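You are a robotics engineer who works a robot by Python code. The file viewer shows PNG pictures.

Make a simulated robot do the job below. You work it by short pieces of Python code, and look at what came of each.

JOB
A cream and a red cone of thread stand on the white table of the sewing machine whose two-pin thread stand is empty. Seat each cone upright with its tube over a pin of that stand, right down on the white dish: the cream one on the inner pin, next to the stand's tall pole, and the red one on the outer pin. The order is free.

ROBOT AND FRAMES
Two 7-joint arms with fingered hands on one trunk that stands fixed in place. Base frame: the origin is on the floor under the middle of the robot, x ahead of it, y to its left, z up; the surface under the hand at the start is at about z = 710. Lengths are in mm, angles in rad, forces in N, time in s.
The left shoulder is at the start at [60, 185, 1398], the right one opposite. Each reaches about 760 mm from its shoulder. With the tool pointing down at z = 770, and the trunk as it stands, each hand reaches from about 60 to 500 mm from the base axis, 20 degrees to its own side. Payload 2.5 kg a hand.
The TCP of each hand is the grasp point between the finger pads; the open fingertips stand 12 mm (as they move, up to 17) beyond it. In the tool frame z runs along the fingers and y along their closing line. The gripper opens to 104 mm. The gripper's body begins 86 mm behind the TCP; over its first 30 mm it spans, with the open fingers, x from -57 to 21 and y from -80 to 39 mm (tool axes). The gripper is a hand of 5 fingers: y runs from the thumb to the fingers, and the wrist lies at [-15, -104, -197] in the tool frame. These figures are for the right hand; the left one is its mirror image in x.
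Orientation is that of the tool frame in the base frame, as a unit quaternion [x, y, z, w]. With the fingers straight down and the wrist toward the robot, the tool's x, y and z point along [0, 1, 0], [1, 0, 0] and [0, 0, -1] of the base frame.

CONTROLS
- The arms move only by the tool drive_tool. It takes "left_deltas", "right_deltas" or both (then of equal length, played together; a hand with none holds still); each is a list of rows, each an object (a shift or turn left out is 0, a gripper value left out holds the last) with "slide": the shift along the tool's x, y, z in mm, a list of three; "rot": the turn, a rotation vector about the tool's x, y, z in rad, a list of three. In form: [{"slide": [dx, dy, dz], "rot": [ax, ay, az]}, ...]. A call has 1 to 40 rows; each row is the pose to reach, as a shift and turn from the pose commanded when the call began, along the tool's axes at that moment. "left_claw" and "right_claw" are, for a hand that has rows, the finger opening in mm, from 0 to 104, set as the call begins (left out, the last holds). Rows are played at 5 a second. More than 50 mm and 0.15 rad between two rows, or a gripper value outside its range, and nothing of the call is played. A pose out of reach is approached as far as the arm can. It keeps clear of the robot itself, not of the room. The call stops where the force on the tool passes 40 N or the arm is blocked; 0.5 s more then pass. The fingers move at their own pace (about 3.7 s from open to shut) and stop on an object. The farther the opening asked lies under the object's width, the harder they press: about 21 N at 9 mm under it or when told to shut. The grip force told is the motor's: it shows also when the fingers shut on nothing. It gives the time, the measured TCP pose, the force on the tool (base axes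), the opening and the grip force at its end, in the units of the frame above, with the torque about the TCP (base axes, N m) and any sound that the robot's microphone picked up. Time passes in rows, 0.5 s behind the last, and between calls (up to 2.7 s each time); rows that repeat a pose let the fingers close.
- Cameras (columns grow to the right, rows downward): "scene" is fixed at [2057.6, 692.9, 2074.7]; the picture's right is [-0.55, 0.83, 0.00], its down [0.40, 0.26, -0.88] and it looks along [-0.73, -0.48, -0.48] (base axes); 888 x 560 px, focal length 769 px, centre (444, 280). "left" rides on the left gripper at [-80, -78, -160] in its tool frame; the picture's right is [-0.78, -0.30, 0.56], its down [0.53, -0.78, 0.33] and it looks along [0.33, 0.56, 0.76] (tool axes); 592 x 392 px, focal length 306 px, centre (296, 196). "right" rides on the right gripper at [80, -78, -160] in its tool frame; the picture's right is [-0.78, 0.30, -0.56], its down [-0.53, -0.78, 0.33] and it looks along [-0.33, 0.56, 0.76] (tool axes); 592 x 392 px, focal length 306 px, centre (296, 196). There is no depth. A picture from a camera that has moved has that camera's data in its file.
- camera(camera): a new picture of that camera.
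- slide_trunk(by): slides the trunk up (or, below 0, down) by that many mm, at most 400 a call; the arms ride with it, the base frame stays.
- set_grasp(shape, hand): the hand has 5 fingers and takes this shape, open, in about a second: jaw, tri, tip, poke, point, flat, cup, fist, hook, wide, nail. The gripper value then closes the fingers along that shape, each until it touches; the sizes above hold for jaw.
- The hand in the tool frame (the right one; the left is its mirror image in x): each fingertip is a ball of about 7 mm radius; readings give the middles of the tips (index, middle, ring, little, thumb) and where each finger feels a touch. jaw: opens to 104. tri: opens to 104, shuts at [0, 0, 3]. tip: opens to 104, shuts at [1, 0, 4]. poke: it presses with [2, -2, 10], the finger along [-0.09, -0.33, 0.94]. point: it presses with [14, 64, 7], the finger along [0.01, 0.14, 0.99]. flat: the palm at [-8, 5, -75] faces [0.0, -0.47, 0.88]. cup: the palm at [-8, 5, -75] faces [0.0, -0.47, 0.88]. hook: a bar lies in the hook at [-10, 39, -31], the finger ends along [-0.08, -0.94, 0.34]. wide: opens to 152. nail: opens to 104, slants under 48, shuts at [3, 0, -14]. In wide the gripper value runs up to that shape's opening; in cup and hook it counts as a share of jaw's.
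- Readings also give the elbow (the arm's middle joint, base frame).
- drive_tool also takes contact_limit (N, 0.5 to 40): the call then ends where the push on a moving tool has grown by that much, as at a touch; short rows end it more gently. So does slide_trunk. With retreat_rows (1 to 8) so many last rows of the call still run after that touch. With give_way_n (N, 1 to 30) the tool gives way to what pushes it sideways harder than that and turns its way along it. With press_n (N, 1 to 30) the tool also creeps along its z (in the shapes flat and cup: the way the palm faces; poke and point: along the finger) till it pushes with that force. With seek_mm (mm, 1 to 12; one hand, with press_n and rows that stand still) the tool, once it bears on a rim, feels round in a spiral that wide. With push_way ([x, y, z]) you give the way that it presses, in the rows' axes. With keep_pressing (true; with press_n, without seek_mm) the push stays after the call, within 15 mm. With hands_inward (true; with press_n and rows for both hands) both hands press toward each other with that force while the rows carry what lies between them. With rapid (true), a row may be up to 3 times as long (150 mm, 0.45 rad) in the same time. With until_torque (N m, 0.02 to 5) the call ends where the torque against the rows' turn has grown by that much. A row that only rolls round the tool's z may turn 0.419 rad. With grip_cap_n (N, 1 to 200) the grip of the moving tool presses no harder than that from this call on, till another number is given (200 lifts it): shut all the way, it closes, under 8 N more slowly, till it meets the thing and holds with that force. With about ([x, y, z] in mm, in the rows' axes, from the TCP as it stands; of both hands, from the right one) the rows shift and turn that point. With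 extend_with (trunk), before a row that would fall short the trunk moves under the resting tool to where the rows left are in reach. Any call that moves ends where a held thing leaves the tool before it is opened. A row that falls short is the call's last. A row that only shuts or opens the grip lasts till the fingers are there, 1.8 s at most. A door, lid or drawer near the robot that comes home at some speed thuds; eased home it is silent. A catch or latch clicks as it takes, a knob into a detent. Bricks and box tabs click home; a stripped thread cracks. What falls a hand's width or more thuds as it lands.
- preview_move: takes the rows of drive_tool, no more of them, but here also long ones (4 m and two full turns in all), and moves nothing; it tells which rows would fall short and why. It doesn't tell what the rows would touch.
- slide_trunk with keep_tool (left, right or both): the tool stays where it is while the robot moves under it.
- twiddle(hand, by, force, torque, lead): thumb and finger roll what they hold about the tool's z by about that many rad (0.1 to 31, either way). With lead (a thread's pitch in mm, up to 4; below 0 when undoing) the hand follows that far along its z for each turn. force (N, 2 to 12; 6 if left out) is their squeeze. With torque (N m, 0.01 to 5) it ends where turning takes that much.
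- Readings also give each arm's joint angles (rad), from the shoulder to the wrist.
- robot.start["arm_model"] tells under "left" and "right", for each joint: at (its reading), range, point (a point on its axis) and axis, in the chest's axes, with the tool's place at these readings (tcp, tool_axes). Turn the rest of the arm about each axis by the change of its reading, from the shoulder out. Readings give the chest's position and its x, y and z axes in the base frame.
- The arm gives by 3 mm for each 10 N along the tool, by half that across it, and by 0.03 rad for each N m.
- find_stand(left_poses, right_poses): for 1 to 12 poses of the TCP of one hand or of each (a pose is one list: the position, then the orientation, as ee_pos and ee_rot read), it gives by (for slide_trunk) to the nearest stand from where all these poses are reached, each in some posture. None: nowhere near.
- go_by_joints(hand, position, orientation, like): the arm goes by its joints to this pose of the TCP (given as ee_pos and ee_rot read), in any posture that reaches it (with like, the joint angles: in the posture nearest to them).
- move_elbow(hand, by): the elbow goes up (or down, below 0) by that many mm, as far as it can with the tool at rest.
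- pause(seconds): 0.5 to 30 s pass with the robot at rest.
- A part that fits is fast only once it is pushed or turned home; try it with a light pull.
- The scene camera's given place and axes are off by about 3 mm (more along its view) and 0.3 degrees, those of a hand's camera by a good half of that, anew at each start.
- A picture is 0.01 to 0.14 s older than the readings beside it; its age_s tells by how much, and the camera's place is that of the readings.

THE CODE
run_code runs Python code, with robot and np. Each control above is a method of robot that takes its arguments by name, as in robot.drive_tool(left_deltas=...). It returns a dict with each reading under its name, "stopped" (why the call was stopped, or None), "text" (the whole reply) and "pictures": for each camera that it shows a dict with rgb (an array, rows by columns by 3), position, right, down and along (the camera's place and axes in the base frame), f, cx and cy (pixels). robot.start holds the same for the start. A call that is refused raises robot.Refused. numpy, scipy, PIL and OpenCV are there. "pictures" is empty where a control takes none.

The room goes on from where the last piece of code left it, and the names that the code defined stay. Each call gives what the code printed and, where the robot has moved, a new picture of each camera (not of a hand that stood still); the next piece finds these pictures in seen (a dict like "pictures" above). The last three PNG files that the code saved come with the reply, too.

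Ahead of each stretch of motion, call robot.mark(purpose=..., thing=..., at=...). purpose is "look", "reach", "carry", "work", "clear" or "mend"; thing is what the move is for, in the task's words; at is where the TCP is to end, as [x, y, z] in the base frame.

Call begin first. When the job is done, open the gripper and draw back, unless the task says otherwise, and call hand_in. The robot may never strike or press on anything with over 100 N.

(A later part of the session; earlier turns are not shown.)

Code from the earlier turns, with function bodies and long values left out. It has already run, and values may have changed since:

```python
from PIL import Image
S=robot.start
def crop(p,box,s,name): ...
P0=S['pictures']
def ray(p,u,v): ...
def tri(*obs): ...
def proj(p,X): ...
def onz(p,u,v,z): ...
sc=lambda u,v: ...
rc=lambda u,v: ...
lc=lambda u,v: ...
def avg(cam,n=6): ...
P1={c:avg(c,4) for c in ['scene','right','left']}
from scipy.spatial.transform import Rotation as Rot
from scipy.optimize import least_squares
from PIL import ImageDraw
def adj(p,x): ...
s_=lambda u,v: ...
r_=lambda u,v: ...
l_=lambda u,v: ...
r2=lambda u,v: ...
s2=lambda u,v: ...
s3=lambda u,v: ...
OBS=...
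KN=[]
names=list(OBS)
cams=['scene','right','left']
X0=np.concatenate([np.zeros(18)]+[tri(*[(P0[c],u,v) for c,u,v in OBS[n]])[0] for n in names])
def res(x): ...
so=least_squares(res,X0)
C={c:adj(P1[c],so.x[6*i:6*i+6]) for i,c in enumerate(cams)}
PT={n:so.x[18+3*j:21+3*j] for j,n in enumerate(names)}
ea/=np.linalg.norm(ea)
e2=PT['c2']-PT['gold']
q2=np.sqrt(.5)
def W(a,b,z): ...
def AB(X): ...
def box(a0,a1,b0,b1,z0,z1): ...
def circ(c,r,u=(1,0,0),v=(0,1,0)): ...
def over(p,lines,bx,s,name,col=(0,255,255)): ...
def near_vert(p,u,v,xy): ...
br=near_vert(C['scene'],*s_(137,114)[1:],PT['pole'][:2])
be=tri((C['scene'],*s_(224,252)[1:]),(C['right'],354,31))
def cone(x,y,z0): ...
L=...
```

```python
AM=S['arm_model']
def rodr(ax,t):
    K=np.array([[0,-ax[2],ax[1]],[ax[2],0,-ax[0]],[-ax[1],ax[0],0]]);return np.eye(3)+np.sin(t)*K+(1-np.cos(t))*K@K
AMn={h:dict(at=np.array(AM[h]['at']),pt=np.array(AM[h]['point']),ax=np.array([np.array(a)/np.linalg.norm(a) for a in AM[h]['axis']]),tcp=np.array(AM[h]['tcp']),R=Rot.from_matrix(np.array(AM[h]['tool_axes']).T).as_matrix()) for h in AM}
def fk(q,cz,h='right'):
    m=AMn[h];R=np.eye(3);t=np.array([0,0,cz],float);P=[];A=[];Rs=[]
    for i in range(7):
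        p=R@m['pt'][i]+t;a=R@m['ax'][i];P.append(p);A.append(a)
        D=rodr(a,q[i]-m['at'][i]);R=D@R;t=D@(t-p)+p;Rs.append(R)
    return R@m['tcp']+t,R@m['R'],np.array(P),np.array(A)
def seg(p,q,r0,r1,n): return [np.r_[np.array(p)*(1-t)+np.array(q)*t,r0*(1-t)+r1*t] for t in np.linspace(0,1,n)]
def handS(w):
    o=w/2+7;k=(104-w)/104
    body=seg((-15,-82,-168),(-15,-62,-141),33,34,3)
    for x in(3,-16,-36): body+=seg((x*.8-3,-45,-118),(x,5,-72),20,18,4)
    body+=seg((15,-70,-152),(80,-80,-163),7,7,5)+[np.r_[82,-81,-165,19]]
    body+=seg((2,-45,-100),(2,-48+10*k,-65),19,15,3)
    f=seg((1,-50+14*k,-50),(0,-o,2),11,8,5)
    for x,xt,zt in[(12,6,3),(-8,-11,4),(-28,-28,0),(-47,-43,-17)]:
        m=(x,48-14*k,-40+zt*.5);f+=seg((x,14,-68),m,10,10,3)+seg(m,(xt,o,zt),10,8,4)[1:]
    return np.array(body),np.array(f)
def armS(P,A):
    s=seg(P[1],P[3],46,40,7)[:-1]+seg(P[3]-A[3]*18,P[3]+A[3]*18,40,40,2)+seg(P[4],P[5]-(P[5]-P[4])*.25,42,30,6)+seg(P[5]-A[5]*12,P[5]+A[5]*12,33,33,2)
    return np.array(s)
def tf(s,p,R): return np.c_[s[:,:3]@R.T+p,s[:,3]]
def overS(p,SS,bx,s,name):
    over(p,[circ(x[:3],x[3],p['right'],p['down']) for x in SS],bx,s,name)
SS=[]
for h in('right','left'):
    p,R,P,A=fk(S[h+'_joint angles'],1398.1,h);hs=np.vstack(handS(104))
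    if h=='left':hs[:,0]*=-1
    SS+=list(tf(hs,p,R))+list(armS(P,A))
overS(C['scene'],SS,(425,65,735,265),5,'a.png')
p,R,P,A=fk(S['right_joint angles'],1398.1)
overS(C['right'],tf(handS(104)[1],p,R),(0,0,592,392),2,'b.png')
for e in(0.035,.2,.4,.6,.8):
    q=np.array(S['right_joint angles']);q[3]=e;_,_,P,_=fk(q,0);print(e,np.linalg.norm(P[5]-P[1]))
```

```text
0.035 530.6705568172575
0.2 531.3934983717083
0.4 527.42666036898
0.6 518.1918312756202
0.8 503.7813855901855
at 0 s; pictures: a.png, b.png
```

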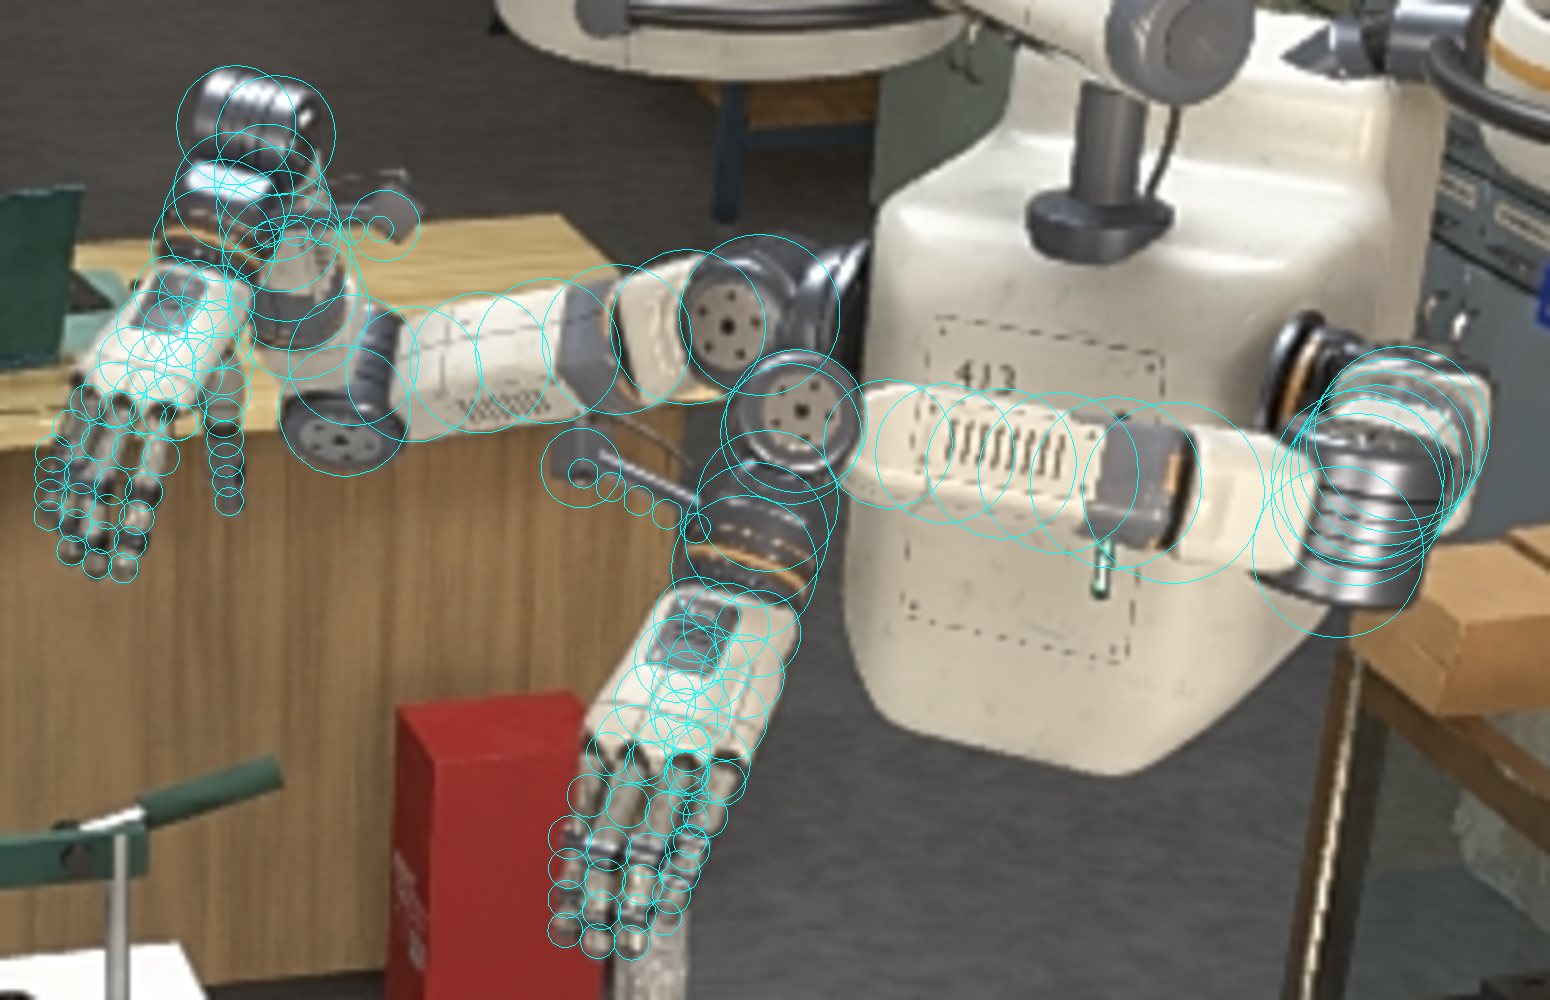

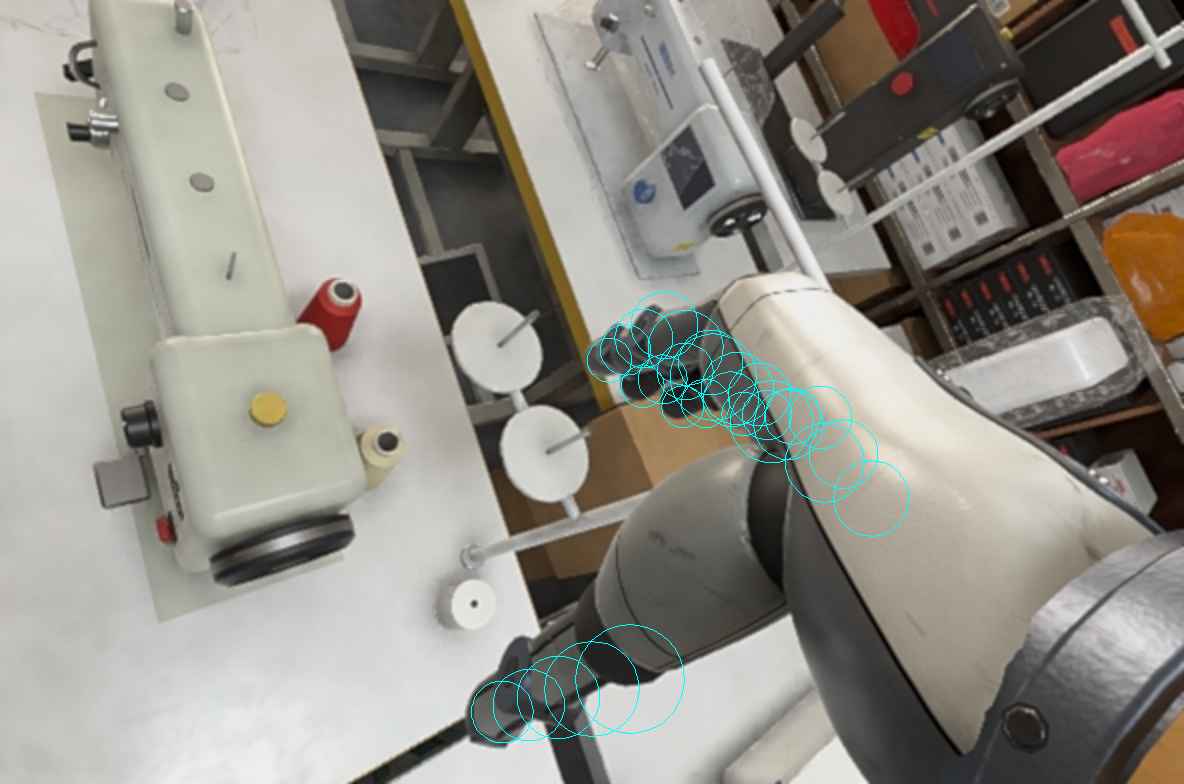

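```python
def sbox(Q,a0,a1,b0,b1,z0,z1,r=0):
    c=np.array([a0+a1,b0+b1,z0+z1])/2;h=np.array([a1-a0,b1-b0,z1-z0])/2-r
    d=np.abs(Q-c)-h;return np.linalg.norm(np.maximum(d,0),axis=1)+np.minimum(d.max(1),0)-r
def scyl(X,xy,r,z0,z1):
    d=np.c_[np.linalg.norm(X[:,:2]-np.array(xy)[:2],axis=1)-r,np.abs(X[:,2]-(z0+z1)/2)-(z1-z0)/2]
    return np.linalg.norm(np.maximum(d,0),axis=1)+np.minimum(d.max(1),0)
def scap(X,p,q,r):
    p=np.array(p);v=np.array(q)-p;t=np.clip((X-p)@v/(v@v),0,1);return np.linalg.norm(X-p-t[:,None]*v,axis=1)-r
def scone(X,c):
    r=31-7*np.clip((X[:,2]-c[2]-12)/92,0,1);return np.minimum(scyl(X,c,r,c[2],c[2]+107),scyl(X,c,15,c[2],c[2]+119))
CON={'red':np.r_[PT['red'][:2],710],'cream':np.r_[PT['cream'][:2],710]}
def env(X,skip=()):
    Q=AB(X)
    d={'col':sbox(Q,44,196,462,596,600,960,15),'marm':sbox(Q,180,540,482,576,850,958,12),
     'wheel':scyl(Q[:,[1,2,0]],(529,895),57,6,44),'gold':scyl(X,PT['gold'],14,950,973),'mpin':scap(X,PT['mpb'],PT['mpt'],3),
     'knobs':sbox(Q,60,170,410,465,740,930),'mpin2':scap(X,W(500,550,950),W(500,550,990),9),
     'table':sbox(Q,-220,1000,255,835,670,710),'pole':scap(X,np.r_[PT['pole'][:2],710],np.r_[PT['pole'][:2],1340],10),
     'bar':scap(X,br,be[0],7),'bar0':scap(X,np.r_[PT['pole'][:2],958],np.r_[PT['ob'][:2],958],9),
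     'do':scyl(X,PT['ob'],51,968,980),'di':scyl(X,PT['ib'],51,968,980),'po':scap(X,PT['ob'],PT['ot'],3),'pi':scap(X,PT['ib'],PT['it'],3),
     'spool':scyl(X,PT['spool'],28,710,771)}
    for n,c in CON.items(): d[n]=scone(X,c)
    return {k:v for k,v in d.items() if k not in skip}
def clr(s,skip=()):
    d=env(s[:,:3],skip);m={k:(v-s[:,3]) for k,v in d.items()};k=min(m,key=lambda k:m[k].min());return round(float(m[k].min()),1),k,int(m[k].argmin())
RD=np.array([[0,1,0],[1,0,0],[0,0,-1.]])
def ori(yaw,tilt,roll=0):
    # yaw of closing line; roll inclines closing line (+ = fingers point outward); tilt raises the index side
    return Rot.from_euler('z',yaw,degrees=True).as_matrix()@RD@Rot.from_euler('x',-roll,degrees=True).as_matrix()@Rot.from_euler('y',tilt,degrees=True).as_matrix()
print(ori(0,90).round(2),ori(0,0,20).round(2))
WR=np.array([-15,-104.4,-197.3])
HS=np.vstack(list(handS(80))+[np.r_[WR,40][None]])
for n,zs in(('red',(800,)),('cream',(785,800))):
  for z in zs:
    out=[];p=np.r_[CON[n][:2],z]
    for yaw in range(-90,100,5):
      for tilt in range(-40,95,5):
        for roll in(-10,0,10):
            R=ori(yaw,tilt,roll);w=p+R@WR;dh=np.hypot(w[0]-60,w[1]+185)
            if dh>526:continue
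            out.append((clr(tf(HS,p,R),(n,)),yaw,tilt,roll,round(dh),AB(w).round()))
    out.sort(key=lambda o:-o[0][0]);print(n,z)
    for o in out[:8]+[o for o in out if o[3]==0][:14]:print('  ',o)
```

```text
[[ 0.  1.  0.]
 [ 0.  0.  1.]
 [ 1.  0. -0.]] [[ 0.    0.94  0.34]
 [ 1.    0.    0.  ]
 [ 0.    0.34 -0.94]]
red 800
   ((24.3, 'do', 20), -20, 55, -10, 521, array([ 94., 662., 917.]))
   ((21.0, 'col', 53), -15, 50, 0, 517, array([ 93., 657., 915.]))
   ((15.6, 'col', 53), -15, 45, 0, 515, array([102., 652., 929.]))
   ((15.1, 'cream', 2), -15, 55, 0, 518, array([ 85., 662., 901.]))
   ((13.8, 'do', 53), -20, 50, -10, 523, array([104., 660., 932.]))
   ((13.8, 'cream', 2), -20, 60, -10, 519, array([ 86., 663., 902.]))
   ((13.4, 'col', 0), -40, 15, -10, 525, array([ 213.,  603., 1002.]))
   ((12.7, 'do', 53), -5, 20, 0, 526, array([155., 639., 980.]))
   ((21.0, 'col', 53), -15, 50, 0, 517, array([ 93., 657., 915.]))
   ((15.6, 'col', 53), -15, 45, 0, 515, array([102., 652., 929.]))
   ((15.1, 'cream', 2), -15, 55, 0, 518, array([ 85., 662., 901.]))
   ((12.7, 'do', 53), -5, 20, 0, 526, array([155., 639., 980.]))
   ((9.7, 'col', 53), -15, 40, 0, 513, array([112., 646., 941.]))
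   ((8.3, 'col', 53), -20, 55, 0, 502, array([ 86., 644., 901.]))
   ((7.8, 'marm', 20), -5, 15, 0, 523, array([167., 629., 987.]))
   ((7.5, 'col', 53), -10, 25, 0, 519, array([145., 637., 972.]))
   ((6.4, 'do', 53), -10, 30, 0, 522, array([133., 645., 963.]))
   ((4.3, 'col', 53), -20, 50, 0, 502, array([ 95., 640., 915.]))
   ((4.0, 'col', 53), -10, 20, 0, 517, array([158., 628., 980.]))
   ((3.8, 'col', 53), -15, 35, 0, 512, array([124., 639., 953.]))
   ((3.3, 'cream', 1), -15, 60, 0, 520, array([ 78., 666., 886.]))
   ((2.8, 'do', 53), -10, 35, 0, 524, array([122., 653., 953.]))
cream 785
   ((30.7, 'pole', 53), 10, 35, 10, 519, array([-74., 692., 918.]))
   ((29.0, 'col', 28), 5, 40, 10, 514, array([-83., 688., 906.]))
   ((26.6, 'pole', 1), 5, 45, 10, 525, array([-89., 698., 894.]))
   ((26.2, 'col', 28), 0, 40, 10, 498, array([-84., 671., 906.]))
   ((26.0, 'col', 28), 0, 45, 10, 508, array([-91., 681., 894.]))
   ((25.9, 'col', 28), 0, 50, 10, 517, array([-97., 690., 880.]))
   ((25.9, 'pole', 53), 15, 30, 10, 522, array([-66., 695., 928.]))
   ((25.5, 'col', 28), 0, 40, 0, 515, array([-68., 688., 926.]))
   ((25.5, 'col', 28), 0, 40, 0, 515, array([-68., 688., 926.]))
   ((25.4, 'col', 20), 0, 35, 0, 506, array([-59., 678., 938.]))
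   ((25.4, 'col', 28), 0, 45, 0, 523, array([-76., 696., 914.]))
   ((22.8, 'col', 28), -5, 40, 0, 500, array([-70., 673., 926.]))
   ((22.7, 'col', 28), -5, 45, 0, 507, array([-79., 680., 914.]))
   ((22.6, 'col', 28), -5, 50, 0, 514, array([-87., 687., 900.]))
   ((22.5, 'col', 28), -5, 55, 0, 520, array([-94., 693., 886.]))
   ((22.5, 'col', 28), -5, 60, 0, 525, array([-100.,  698.,  871.]))
   ((20.6, 'di', 53), 5, 35, 0, 520, array([-57., 693., 938.]))
   ((20.4, 'col', 28), -10, 40, 0, 485, array([-70., 657., 926.]))
   ((20.3, 'col', 28), -10, 45, 0, 491, array([-79., 664., 914.]))
   ((20.2, 'col', 28), -10, 50, 0, 497, array([-88., 670., 900.]))
   ((20.2, 'col', 28), -10, 55, 0, 503, array([-96., 676., 886.]))
   ((20.1, 'col', 28), -10, 60, 0, 507, array([-102.,  680.,  871.]))
cream 800
   ((30.7, 'pole', 53), 10, 35, 10, 519, array([-74., 692., 933.]))
   ((30.3, 'col', 20), 10, 30, 10, 507, array([-68., 680., 943.]))
   ((29.2, 'col', 28), 5, 35, 10, 503, array([-76., 677., 933.]))
   ((29.0, 'col', 28), 5, 40, 10, 514, array([-83., 688., 921.]))
   ((26.6, 'pole', 1), 5, 45, 10, 525, array([-89., 698., 909.]))
   ((26.3, 'col', 28), 0, 35, 10, 488, array([-77., 661., 933.]))
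   ((26.2, 'col', 28), 0, 40, 10, 498, array([-84., 671., 921.]))
   ((26.0, 'col', 28), 0, 45, 10, 508, array([-91., 681., 909.]))
   ((25.5, 'col', 28), 0, 40, 0, 515, array([-68., 688., 941.]))
   ((25.4, 'col', 28), 0, 45, 0, 523, array([-76., 696., 929.]))
   ((23.5, 'di', 0), 0, 35, 0, 506, array([-59., 678., 953.]))
   ((22.9, 'col', 28), -5, 35, 0, 492, array([-60., 664., 953.]))
   ((22.8, 'col', 28), -5, 40, 0, 500, array([-70., 673., 941.]))
   ((22.7, 'col', 28), -5, 45, 0, 507, array([-79., 680., 929.]))
   ((22.6, 'col', 28), -5, 50, 0, 514, array([-87., 687., 915.]))
   ((22.5, 'col', 28), -5, 55, 0, 520, array([-94., 693., 901.]))
   ((22.5, 'col', 28), -5, 60, 0, 525, array([-100.,  698.,  886.]))
   ((20.4, 'col', 28), -10, 35, 0, 478, array([-59., 650., 953.]))
   ((20.4, 'col', 28), -10, 40, 0, 485, array([-70., 657., 941.]))
   ((20.3, 'col', 28), -10, 45, 0, 491, array([-79., 664., 929.]))
   ((20.2, 'col', 28), -10, 50, 0, 497, array([-88., 670., 915.]))
   ((20.2, 'col', 28), -10, 55, 0, 503, array([-96., 676., 901.]))
at 0 s; pictures: none, as the robot has not moved
```

```python
RNG=np.array(AM['right']['range'])
def swivel(P):
    u=P[5]-P[1];u/=np.linalg.norm(u);e=P[3]-P[1];e-=u*(e@u)
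    up=np.array([0,0,1.])-u*u[2];up/=np.linalg.norm(up);rt=np.cross(u,up)
    return np.degrees(np.arctan2(e@up,e@rt))   # 0 = out to the right, 90 = up
def ik(p,R,cz,q0,sw=None):
    def f(q):
        pp,RR,P,A=fk(q,cz);r=[pp-p,200*Rot.from_matrix(RR@R.T).as_rotvec()]
        r.append([.3*(((swivel(P)-sw)+180)%360-180)] if sw is not None else .5*(q-q0))
        return np.concatenate(r)
    lo=RNG[:,0]+.01;lo[3]=.16
    s=least_squares(f,np.clip(q0,lo+1e-3,RNG[:,1]-.011),bounds=(lo,RNG[:,1]-.01),max_nfev=60)
    return s.x,np.linalg.norm(s.fun[:6])
def simple_arm(w,cz,sw):
    sh=np.array([60,-185,cz]);u=w-sh;d=np.linalg.norm(u);u/=d;l1,l2=270.7,260.8
    if d>l1+l2: return None,d
    x=(d*d+l1*l1-l2*l2)/2/d;h=np.sqrt(l1*l1-x*x)
    up=np.array([0,0,1.])-u*u[2];up/=np.linalg.norm(up);rt=np.cross(u,up)
    e=sh+u*x+h*(np.cos(np.radians(sw))*rt+np.sin(np.radians(sw))*up)
    return np.array(seg(e,e+(w-e)*.33,45,42,3)+seg(e+(w-e)*.43,e+(w-e)*.83,40,31,6)),d
HS=np.vstack(list(handS(72))+[np.r_[WR,40][None]])
out=[]
for roll in(-25,-20,-15,-10,-5,0,5):
  for yaw in range(-90,20,4):
    for tilt in range(-10,40,3):
        R=ori(yaw,tilt,roll);p=np.r_[CON['red'][:2],806-abs(roll)*.3];w=p+R@WR
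        a,d=simple_arm(w,w[2]+50,30)
        if d>527:continue
        out.append((clr(np.vstack([tf(HS,p,R),a]),('red',)),yaw,tilt,roll,round(d),AB(w).round()))
out.sort(key=lambda o:-o[0][0])
for r in(-25,-20,-15,-10,-5,0):
    for o in [o for o in out if o[3]==r][:4]:print(o)
for o in [o for o in out if o[4]<=520][:8]:print('520',o)
def pose(p,R): return [float(x) for x in np.r_[p,Rot.from_matrix(R).as_quat()]]
for a in[(-40,15,-10),(-40,12,0),(-16,0,0),(-56,18,-15)]:
    print(a,robot.find_stand(right_poses=[pose(np.r_[CON['red'][:2],804],ori(*a))])['text'])
```

```text
((5.6, 'col', 0), -66, 26, -25, 525, array([199., 610., 997.]))
((3.4, 'col', 0), -70, 26, -25, 523, array([203., 604., 997.]))
((2.3, 'col', 0), -78, 26, -25, 520, array([213., 594., 997.]))
((2.3, 'col', 0), -74, 26, -25, 521, array([208., 599., 997.]))
((8.4, 'col', 0), -62, 23, -20, 526, array([ 209.,  604., 1001.]))
((7.8, 'col', 0), -66, 23, -20, 524, array([ 213.,  599., 1001.]))
((5.6, 'marm', 0), -70, 23, -20, 523, array([ 218.,  594., 1001.]))
((5.4, 'col', 0), -54, 26, -20, 523, array([192., 612., 996.]))
((10.6, 'gold', 59), -50, 20, -15, 527, array([ 208.,  606., 1003.]))
((10.5, 'col', 0), -54, 20, -15, 525, array([ 212.,  601., 1003.]))
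((9.0, 'marm', 0), -58, 20, -15, 524, array([ 217.,  596., 1003.]))
((6.8, 'col', 0), -46, 23, -15, 523, array([195., 610., 998.]))
((10.9, 'col', 0), -38, 17, -10, 524, array([ 204.,  605., 1003.]))
((10.4, 'gold', 59), -34, 17, -10, 527, array([ 200.,  611., 1003.]))
((9.9, 'col', 0), -42, 17, -10, 522, array([ 209.,  600., 1003.]))
((9.4, 'marm', 0), -46, 17, -10, 521, array([ 214.,  595., 1003.]))
((14.4, 'marm', 0), -26, 8, -5, 525, array([ 216.,  598., 1006.]))
((13.4, 'marm', 20), -22, 8, -5, 527, array([ 211.,  603., 1006.]))
((12.6, 'col', 53), -22, 11, -5, 524, array([ 202.,  607., 1004.]))
((11.7, 'col', 0), -26, 11, -5, 522, array([ 206.,  601., 1004.]))
((7.5, 'gold', 60), -6, 11, 0, 522, array([178., 619., 997.]))
((5.8, 'col', 53), -10, 14, 0, 518, array([174., 617., 994.]))
((5.1, 'col', 53), -10, 11, 0, 517, array([182., 611., 997.]))
((5.0, 'gold', 59), -6, 14, 0, 523, array([170., 625., 994.]))
520 ((8.0, 'marm', 0), -34, 11, -5, 520, array([ 216.,  591., 1004.]))
520 ((7.5, 'col', 53), -26, 14, -5, 519, array([ 197.,  604., 1001.]))
520 ((6.0, 'col', 0), -30, 14, -5, 517, array([ 202.,  598., 1001.]))
520 ((5.8, 'col', 53), -10, 14, 0, 518, array([174., 617., 994.]))
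520 ((5.7, 'marm', 0), -50, 17, -10, 520, array([ 219.,  590., 1003.]))
520 ((5.5, 'col', 0), -34, 14, -5, 515, array([ 207.,  593., 1001.]))
520 ((5.4, 'col', 0), -38, 20, -10, 520, array([195., 606., 999.]))
520 ((5.1, 'col', 53), -10, 11, 0, 517, array([182., 611., 997.]))
(-40, 15, -10) by: None
(-40, 12, 0) by: -400.0
(-16, 0, 0) by: None
(-56, 18, -15) by: None
at 0 s; pictures: scene
```

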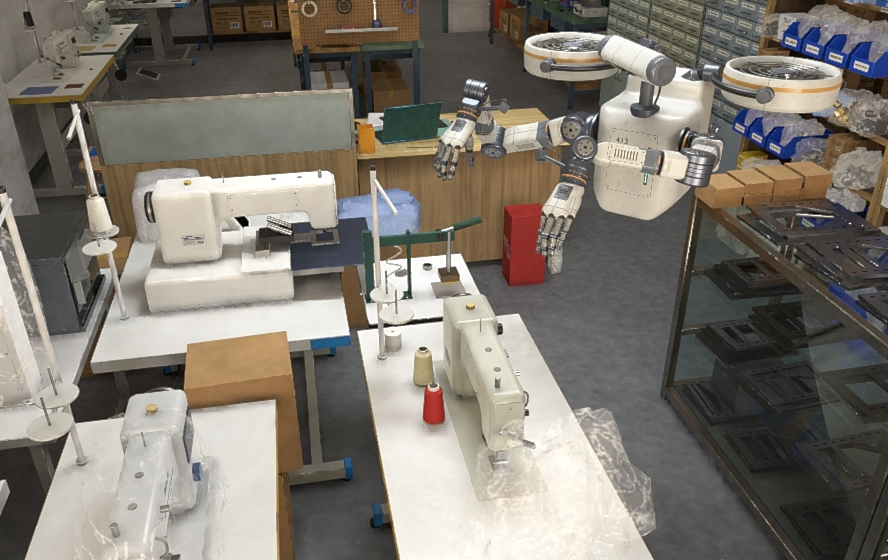

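```python
cur={'right':(np.array(S['right_ee_pos']),Rot.from_quat(S['right_ee_rot']).as_matrix()),'left':(np.array(S['left_ee_pos']),Rot.from_quat(S['left_ee_rot']).as_matrix())}
def rows(poses,h='right'):
    p0,R0=cur[h]
    return [{'slide':[float(x) for x in R0.T@(p-p0)],'rot':[float(x) for x in Rot.from_matrix(R0.T@R).as_rotvec()]} for p,R in poses]
R=ori(-26,10,-5)
for d in(505,512,516,520,523,526,529,532,540):
    w=np.array([60,-185,1398])+d*np.array([np.cos(-.17),np.sin(-.17),0]);p=w-R@WR
    print(d,robot.preview_move(right_deltas=rows([(p,R)]))['text'],'|',robot.find_stand(right_poses=[pose(p,R)])['text'])
```

```text
505 every row is in reach
right fingertips at the last pose, as now bent (base frame): [[712.0, -285.0, 1191.0], [705.0, -300.0, 1187.0], [697.0, -316.0, 1188.0], [689.0, -332.0, 1204.0], [604.0, -239.0, 1201.0]] | by: None
512 every row is in reach
right fingertips at the last pose, as now bent (base frame): [[719.0, -286.0, 1191.0], [712.0, -301.0, 1187.0], [704.0, -317.0, 1188.0], [696.0, -333.0, 1204.0], [611.0, -240.0, 1201.0]] | by: None
516 every row is in reach
right fingertips at the last pose, as now bent (base frame): [[722.0, -287.0, 1191.0], [716.0, -302.0, 1187.0], [708.0, -317.0, 1188.0], [700.0, -333.0, 1204.0], [615.0, -241.0, 1201.0]] | by: None
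520 every row is in reach
right fingertips at the last pose, as now bent (base frame): [[726.0, -287.0, 1191.0], [720.0, -302.0, 1187.0], [712.0, -318.0, 1188.0], [704.0, -334.0, 1204.0], [619.0, -242.0, 1201.0]] | by: None
523 every row is in reach
right fingertips at the last pose, as now bent (base frame): [[729.0, -288.0, 1191.0], [723.0, -303.0, 1187.0], [715.0, -319.0, 1188.0], [707.0, -335.0, 1204.0], [622.0, -242.0, 1201.0]] | by: None
526 every row is in reach
right fingertips at the last pose, as now bent (base frame): [[732.0, -288.0, 1191.0], [726.0, -303.0, 1187.0], [718.0, -319.0, 1188.0], [710.0, -335.0, 1204.0], [625.0, -243.0, 1201.0]] | by: None
529 every row is in reach
right fingertips at the last pose, as now bent (base frame): [[735.0, -289.0, 1191.0], [729.0, -304.0, 1187.0], [721.0, -320.0, 1188.0], [713.0, -336.0, 1204.0], [628.0, -243.0, 1201.0]] | by: None
532 every row is in reach
right fingertips at the last pose, as now bent (base frame): [[738.0, -289.0, 1191.0], [732.0, -304.0, 1187.0], [724.0, -320.0, 1188.0], [716.0, -336.0, 1204.0], [631.0, -244.0, 1201.0]] | by: None
540 right hand would fall short: row 1 (row 1: the arm is stretched; short by 9.0 mm and 0.017 rad; no clear posture reaches the last pose from here; it does with the tool turned by [-0.122, -0.227, -0.052] rad about the base axes; with extend_with the robot looks for a place from which the rows are in reach)
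right fingertips at the last pose, as now bent (base frame): [[746.0, -291.0, 1191.0], [740.0, -306.0, 1187.0], [732.0, -322.0, 1188.0], [723.0, -338.0, 1204.0], [639.0, -245.0, 1201.0]] | by: None
at 0 s; pictures: scene
```

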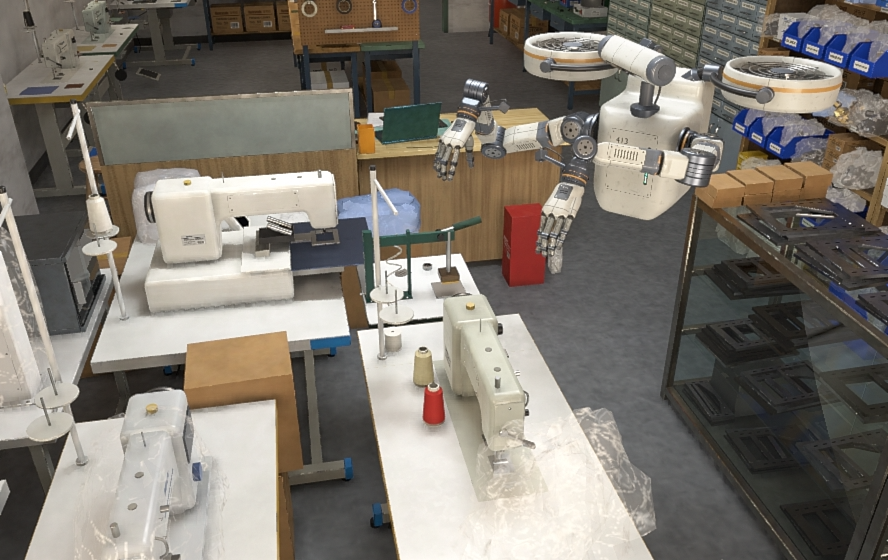

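```python
# green lever: intersect scene rays with the plane seen by the right camera
o,d1=ray(C['right'],178,391);_,d2=ray(C['right'],232,364);n=np.cross(d1,d2)
for uv in[s_(562,275),s_(455,310)]:
    o2,d=ray(C['scene'],*uv[1:]);X=o2+d*((o-o2)@n)/(d@n);print('lever',X.round(),AB(X).round(),proj(C['right'],X).round())
cb=onz(C['scene'],663,400,0);print('cabinet foot',cb,'top',near_vert(C['scene'],697,197,cb[:2]).round(),onz(C['scene'],780,560,0))
print('trunk bottom',near_vert(C['scene'],648,220,(90,100)).round())
print('tension',tri((C['right'],15,66),(C['left'],407,254)),tri((C['scene'],519,373),(C['left'],428,245)))
def optimize(K0,cz,opening,held=None,skip=(),free=(0,1,2,3),want=28,fix=(1,1),dmax=520,sws=(-60,20),sm=1.0):
    K0=np.array(K0,float);N=len(K0);idx=range(fix[0],N-fix[1]);sc_=np.array([1,1,1,3,3,3.])
    hs=np.vstack(list(handS(opening))+[np.r_[WR,40][None]])
    czs=np.broadcast_to(cz,(N,))
    def build(x):
        K=K0.copy();K[np.ix_(idx,free)]=x.reshape(-1,len(free));return K
    def sph(k,c):
        R=ori(*k[3:]);w=k[:3]+R@WR;s=[tf(hs,k[:3],R)]
        sh=np.array([60,-185,c]);d=np.linalg.norm(w-sh);w2=sh+(w-sh)*min(1,531/d)
        for sw in sws:s.append(simple_arm(w2,c,sw)[0])
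        if held is not None:
            z0=k[2]-held
            s.append(np.array([np.r_[k[0]+19*np.cos(t),k[1]+19*np.sin(t),z0+11,12] for t in np.arange(8)*np.pi/4]+[np.r_[k[:2],z0+h,r] for h,r in[(30,30),(50,28.5),(72,27),(96,25)]]))
        return np.vstack(s),d
    def f(x):
        K=build(x);Sx=[sph(K[i],czs[i]) for i in idx];s=np.vstack([a for a,_ in Sx])
        c=np.min(list(env(s[:,:3],skip).values()),0)-s[:,3]
        pen=(np.maximum(0,want-c)**2/want).reshape(len(idx),-1)
        return np.r_[2*np.linalg.norm(pen,axis=1),[3*max(0,d-dmax) for _,d in Sx],sm*(np.diff(K,2,axis=0)*sc_).ravel(),.15*(np.diff(K,axis=0)*sc_).ravel()]
    x0=K0[np.ix_(idx,free)].ravel();m=len(f(x0));n=len(idx);sp=np.zeros((m,len(x0)),int)
    for j,i in enumerate(idx):
        cols=slice(j*len(free),(j+1)*len(free));sp[j,cols]=1;sp[n+j,cols]=1
        sp[2*n+6*max(0,i-2):2*n+6*min(N-2,i+1),cols]=1;o=2*n+6*(N-2);sp[o+6*max(0,i-1):o+6*min(N-1,i+1),cols]=1
    K=build(least_squares(f,x0,jac_sparsity=sp,max_nfev=120,diff_step=1e-5).x)
    for k,c in zip(K,czs):
        s,d=sph(k,c);print(AB(k[:3]).round(),k[3:].round(),clr(s,skip),round(d))
    return K
def lin(wps,N):
    wps=np.array(wps,float);t=np.r_[0,np.cumsum(np.linalg.norm(np.diff(wps[:,:3],axis=0),axis=1))]
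    return np.array([np.interp(np.linspace(0,t[-1],N),t,wps[:,j]) for j in range(6)]).T
CZ=1060
Gc=np.r_[CON['cream'][:2],795,-5,45,0]
pin_i=(PT['ib']+PT['it'])[:2]/2;pin_o=(PT['ob']+PT['ot'])[:2]/2
print('approach')
KA=optimize(lin([[355,-395,1317-338+60,0,0,0],np.r_[W(-30,620,880),-10,35,0],np.r_[W(45,640,820),-5,45,0],Gc],14),CZ,84,skip=('cream',),free=(0,1,2,3,4),want=35)
print('carry')
KC=optimize(lin([Gc,np.r_[W(85,650,900),-25,45,0],np.r_[W(55,645,1120),-50,45,0],np.r_[W(40,690,1155),-60,45,0],np.r_[pin_i,1155,-70,45,0]],20),CZ,52,held=85,skip=('cream','table'),want=30)
```

```text
lever [ 236. -395. 1127.] [-113.  446. 1127.] [129. 415.]
lever [ 284. -460. 1100.] [-125.  526. 1100.] [208. 376.]
cabinet foot [-717.8  -14.7    0. ] top [-718.  -15.  955.] [-87.1 618.6   0. ]
trunk bottom [ 100.   70. 1187.]
tension (array([630.7,   7.4, 855.2]), [14.9, 14.9]) (array([618.8, -44.8, 927.4]), [2.4, 2.4])
approach
[ -28.  530. 1039.] [0. 0. 0.] (79.5, 'wheel', 34) 344
[ -27.  546. 1016.] [-0.  4.  0.] (59.9, 'col', 34) 353
[-26. 562. 992.] [-1.  7.  0.] (42.5, 'col', 34) 366
[-24. 577. 969.] [-1. 11.  0.] (33.2, 'col', 34) 381
[-20. 592. 947.] [-1. 14.  0.] (35.4, 'col', 34) 398
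[-15. 607. 926.] [-1. 18.  0.] (30.8, 'di', 49) 416
[ -8. 621. 906.] [-1. 21.  0.] (31.2, 'di', 49) 435
[  1. 635. 887.] [-2. 24.  0.] (32.1, 'wheel', 28) 454
[ 13. 646. 870.] [-2. 28.  0.] (30.3, 'wheel', 28) 472
[ 28. 656. 853.] [-2. 31.  0.] (33.6, 'di', 5) 488
[ 44. 663. 838.] [-3. 34.  0.] (37.1, 'di', 4) 501
[ 63. 667. 823.] [-3. 38.  0.] (32.8, 'col', 28) 512
[ 83. 667. 809.] [-4. 41.  0.] (25.8, 'col', 28) 520
[104. 664. 795.] [-5. 45.  0.] (21.2, 'col', 28) 525
carry
[104. 664. 795.] [-5. 45.  0.] (33.4, 'col', 28) 525
[ 97. 665. 808.] [-12.  45.   0.] (32.2, 'col', 28) 502
[ 92. 667. 822.] [-19.  45.   0.] (32.5, 'col', 28) 479
[ 90. 670. 837.] [-26.  45.   0.] (34.3, 'col', 26) 457
[ 93. 675. 855.] [-35.  45.   0.] (32.0, 'col', 23) 433
[100. 677. 881.] [-44.  45.   0.] (23.3, 'col', 22) 406
[105. 671. 915.] [-54.  45.   0.] (13.9, 'col', 23) 376
[100. 654. 956.] [-65.  45.   0.] (16.0, 'do', 34) 342
[ 92. 650. 988.] [-71.  45.   0.] (22.7, 'col', 75) 334
[  83.  650. 1014.] [-75.  45.   0.] (23.3, 'col', 75) 336
[  75.  652. 1036.] [-76.  45.   0.] (27.8, 'col', 75) 341
[  69.  655. 1056.] [-77.  45.   0.] (27.0, 'di', 78) 349
[  66.  660. 1074.] [-77.  45.   0.] (27.2, 'di', 78) 359
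[  64.  666. 1092.] [-76.  45.   0.] (35.2, 'di', 78) 372
[  64.  672. 1110.] [-76.  45.   0.] (47.7, 'di', 78) 386
[  63.  680. 1127.] [-75.  45.   0.] (49.6, 'pi', 78) 400
[  60.  689. 1141.] [-74.  45.   0.] (41.3, 'pi', 78) 415
[  54.  703. 1153.] [-73.  45.   0.] (32.1, 'pi', 78) 432
[  43.  723. 1158.] [-72.  45.   0.] (20.0, 'pi', 78) 452
[  26.  754. 1155.] [-70.  45.   0.] (-12.6, 'pole', 49) 479
at 0 s; pictures: none, as the robot has not moved
```

```python
print('stripe on table',[AB(onz(C['right'],*uv,710)).round() for uv in[(178,391),(232,364)]],[AB(onz(C['scene'],*s_(*uv)[1:],710)).round() for uv in[(130,708),(400,680),(70,725),(716,656)]])
pb=onz(C['scene'],*s_(437,560)[1:],710);print('press plate',pb,AB(pb).round(),'pivot',near_vert(C['scene'],*s_(437,330)[1:],pb[:2]).round())
print('press table corners',[onz(C['scene'],*s_(*uv)[1:],710).round() for uv in[(483,416),(115,697),(110,605)]])
for w in(52,72,104):
  hs=np.vstack(list(handS(w))+[np.r_[WR,40][None]])
  for tilt in(35,45):
    print(w,tilt,[(y,clr(tf(hs,np.r_[pin_i,1065],ori(y,tilt)),('pi','di'))[:2]) for y in range(-100,-170,-10)])
```

```text
stripe on table [array([-223.,  569.,  710.]), array([-231.,  695.,  710.])] [array([-232.,  778.,  710.]), array([-232.,  549.,  710.]), array([-216.,  829.,  710.]), array([-217.,  276.,  710.])]
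press plate [  34.6 -639.9  710. ] [-428.  477.  710.] pivot [  35. -640.  939.]
press table corners [array([-232., -762.,  710.]), array([ 379., -736.,  710.]), array([ 262., -835.,  710.])]
52 35 [(-100, (8.7, 'pole')), (-110, (13.3, 'pole')), (-120, (15.6, 'pole')), (-130, (20.2, 'pole')), (-140, (24.1, 'pole')), (-150, (26.3, 'pole')), (-160, (29.6, 'pole'))]
52 45 [(-100, (8.7, 'pole')), (-110, (12.8, 'pole')), (-120, (17.5, 'pole')), (-130, (22.3, 'pole')), (-140, (24.7, 'pole')), (-150, (26.5, 'pole')), (-160, (29.9, 'pole'))]
72 35 [(-100, (6.0, 'pole')), (-110, (10.7, 'pole')), (-120, (13.0, 'pole')), (-130, (14.6, 'pole')), (-140, (15.4, 'pole')), (-150, (18.9, 'pole')), (-160, (24.5, 'pole'))]
72 45 [(-100, (6.0, 'pole')), (-110, (10.2, 'pole')), (-120, (13.5, 'pole')), (-130, (14.6, 'pole')), (-140, (15.5, 'pole')), (-150, (19.1, 'pole')), (-160, (24.7, 'pole'))]
104 35 [(-100, (-4.9, 'pole')), (-110, (-2.4, 'pole')), (-120, (-1.1, 'pole')), (-130, (-1.4, 'pole')), (-140, (2.3, 'pole')), (-150, (10.5, 'pole')), (-160, (20.4, 'pole'))]
104 45 [(-100, (-4.3, 'pole')), (-110, (-3.1, 'pole')), (-120, (-1.2, 'pole')), (-130, (-1.3, 'pole')), (-140, (2.5, 'pole')), (-150, (10.8, 'pole')), (-160, (20.7, 'pole'))]
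at 0 s; pictures: none, as the robot has not moved
```

```python
from scipy.interpolate import CubicSpline,PchipInterpolator
def resample(K,step=30,rot=.115,minn=4):
    K=np.array(K,float)
    c=[max(np.linalg.norm(K[i+1,:3]-K[i,:3])/step,Rot.from_matrix(ori(*K[i,3:]).T@ori(*K[i+1,3:])).magnitude()/rot,1e-3) for i in range(len(K)-1)]
    t=np.r_[0,np.cumsum(c)];n=max(minn,int(np.ceil(t[-1]+2.0)))
    v=np.minimum(1,np.minimum((np.arange(n)+1)/2.5,(n-np.arange(n))/3.5));s=np.cumsum(v)/v.sum()*t[-1]
    return PchipInterpolator(t,K)(s)
LOG=[]
def report(r):
    global last
    last=r;LOG.append({k:v for k,v in r.items() if k!='pictures'})
    p,R,P,A=fk(r['right_joint angles'],r['chest position'][2])
    print('t',r['time_s'],'stopped',r['stopped'],'pos',r['right_ee_pos'],'cmd',cur['right'][0].round(1),'roterr',Rot.from_matrix(Rot.from_quat(r['right_ee_rot']).as_matrix()@cur['right'][1].T).as_rotvec().round(3))
    print(' F',r['right_contact_force'],'T',r['right_torque'],'w',r['right_grip_width'],'gf',r['right_grasp_force'],'tips',r['right_fingertips'])
    print(' q',r['right_joint angles'],'elbow',r['right_elbow'],'sw',round(swivel(P)),'d',round(np.linalg.norm(P[5]-P[1])),'chest',r['chest position'],'left',r['left_ee_pos'])
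    print(' ',{k:v for k,v in r.items() if k not in S})
def drive(KS,left=None,**kw):
    ps=[(np.array(k[:3]),ori(*k[3:])) for k in KS];a=dict(right_deltas=rows(ps))
    if left is not None:a['left_deltas']=rows(left,'left')
    r=robot.drive_tool(**a,**kw)
    cur['right']=ps[-1] if not r['stopped'] else (np.array(r['right_ee_pos']),Rot.from_quat(r['right_ee_rot']).as_matrix())
    if left is not None:cur['left']=left[-1]
    report(r);return r
def trunk(by,**kw):
    r=robot.slide_trunk(by=by,**kw)
    for h in cur: cur[h]=(cur[h][0]+[0,0,by],cur[h][1]) if not r['stopped'] else (np.array(r[h+'_ee_pos']),cur[h][1])
    report(r);return r
Gc=np.r_[CON['cream'][:2],795,-7,40,0]
A0=np.r_[W(-28,612,925),-5,28,0]
KA=optimize(lin([A0,np.r_[W(35,652,835),-7,38,0],Gc],9),1058,84,skip=('cream',),free=(0,1,2,3,4),want=35)
hs=np.vstack(list(handS(104))+[np.r_[WR,40][None]])
print([clr(tf(hs,A0[:3]+[0,0,dz],ori(*A0[3:])))[:2] for dz in range(0,341,20)])
K=resample([np.r_[cur['right'][0],0,0,0],A0+[0,0,340,0,0,0]],step=25)
pl,Rl=cur['left'];u=(1-np.cos(np.linspace(0,np.pi,len(K)+1)[1:]))/2
robot.mark(purpose='reach',thing='cream cone of thread',at=[float(x) for x in Gc[:3]])
r=robot.set_grasp(shape='tri',hand='right');print(r['right_fingertips'])
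r=drive(K,left=[(pl+t*np.array([-130,80,20]),Rl) for t in u],right_claw=82)
```

```text
[-28. 612. 925.] [-5. 28.  0.] (41.9, 'di', 43) 437
[-15. 625. 907.] [-5. 30.  0.] (34.9, 'di', 31) 451
[ -1. 638. 889.] [-4. 31.  0.] (33.2, 'wheel', 28) 465
[ 13. 649. 871.] [-4. 33.  0.] (30.0, 'wheel', 28) 479
[ 29. 659. 855.] [-4. 34.  0.] (33.0, 'di', 5) 491
[ 46. 665. 839.] [-5. 36.  0.] (36.6, 'di', 4) 500
[ 64. 669. 824.] [-5. 37.  0.] (32.4, 'col', 28) 507
[ 84. 668. 809.] [-6. 39.  0.] (25.9, 'col', 28) 510
[104. 664. 795.] [-7. 40.  0.] (20.2, 'col', 28) 508
[(39.5, 'di'), (33.5, 'di'), (26.7, 'di'), (25.8, 'di'), (31.0, 'di'), (40.9, 'di'), (55.8, 'di'), (58.5, 'pole'), (58.5, 'pole'), (58.5, 'pole'), (58.5, 'pole'), (58.5, 'pole'), (58.5, 'pole'), (58.5, 'pole'), (58.5, 'pole'), (58.5, 'pole'), (58.5, 'pole'), (58.5, 'pole')]
[[8.4, 57.8, 3.3], [-9.0, 59.1, 4.0], [-25.0, -7.7, -50.0], [-35.3, -8.8, -55.6], [-0.2, -58.9, 2.0]]
t 2.7 stopped None pos [410.8, -453.4, 1262.7] cmd [ 413.  -452.5 1265. ] roterr [-0.003  0.001  0.003]
 F [-0.2, -0.2, -0.4] T [0.0, -0.01, 0.0] w 84.0 gf 0.0 tips [[8.0, 48.6, 4.4], [-9.3, 47.9, 4.0], [-25.0, -6.6, -55.6], [-36.3, -8.1, -62.5], [-0.4, -49.1, 2.9]]
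 q [0.271, 1.133, 0.483, 1.36, 1.492, -1.606, -0.028] elbow [104.5, -433.3, 1302.0] sw -49 d 437 chest [-0.5, -1.2, 1398.1] left [420.3, 71.2, 1301.8]
  {"left joints allow a turn about the tool's z of": [0.873, -5.411], "right joints allow a turn about the tool's z of": [1.396, -0.873]}
at 3 s; pictures: scene, right, left
```

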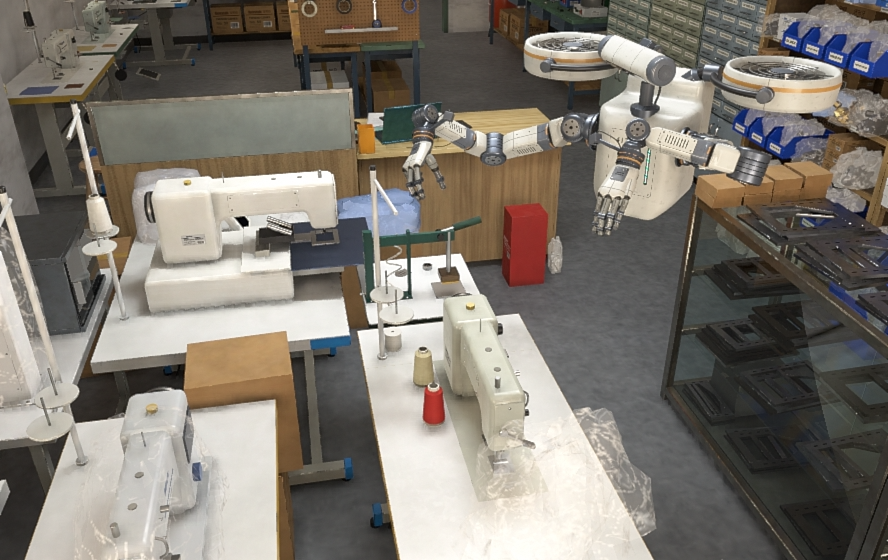

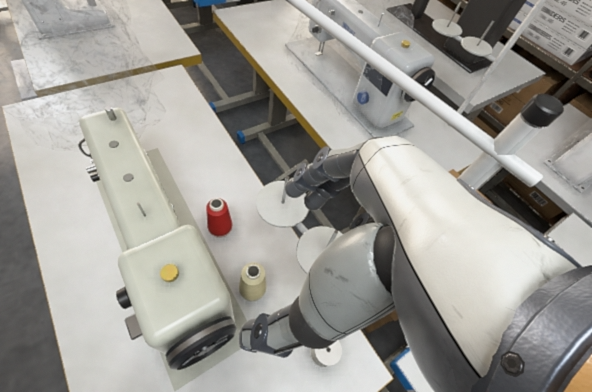

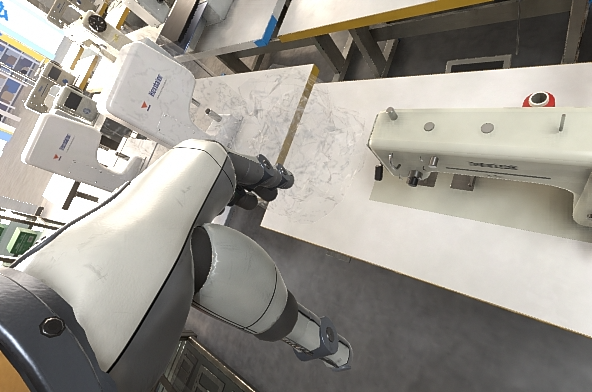

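```python
V1=dict(seen)
r=trunk(-340)
V2={c:avg(c,3) for c in('scene','right')}
crop(V2['right'],(0,0,592,392),2,'a.png');crop(V1['right'],(120,160,360,380),5,'b.png');crop(V2['scene'],(350,200,650,440),4,'c.png')
```

```text
t 7.2 stopped None pos [411.9, -453.5, 925.4] cmd [ 413.  -452.5  925. ] roterr [-0.006  0.002  0.   ]
 F [-0.1, -0.5, -0.3] T [0.02, 0.03, 0.01] w 84.0 gf 0.0 tips [[8.0, 48.6, 4.4], [-9.3, 47.9, 4.0], [-25.0, -6.6, -55.6], [-36.3, -8.1, -62.5], [-0.4, -49.1, 2.9]]
 q [0.262, 1.133, 0.487, 1.363, 1.492, -1.602, -0.026] elbow [103.2, -432.9, 962.5] sw -49 d 437 chest [-0.5, 1.3, 1059.9] left [420.4, 72.0, 962.3]
  {}
scene [array([2057.6,  692.9, 2074.7]), array([2057.6,  692.9, 2074.7]), array([2057.6,  692.9, 2074.7])] [-0.7321 -0.4824 -0.4809]
right [array([ 336.1, -451.5, 1103.8]), array([ 336.1, -451.5, 1103.8]), array([ 336.1, -451.5, 1103.8])] [ 0.5584  0.0106 -0.8294]
at 7 s; pictures: scene, right, left, a.png, b.png, c.png
```

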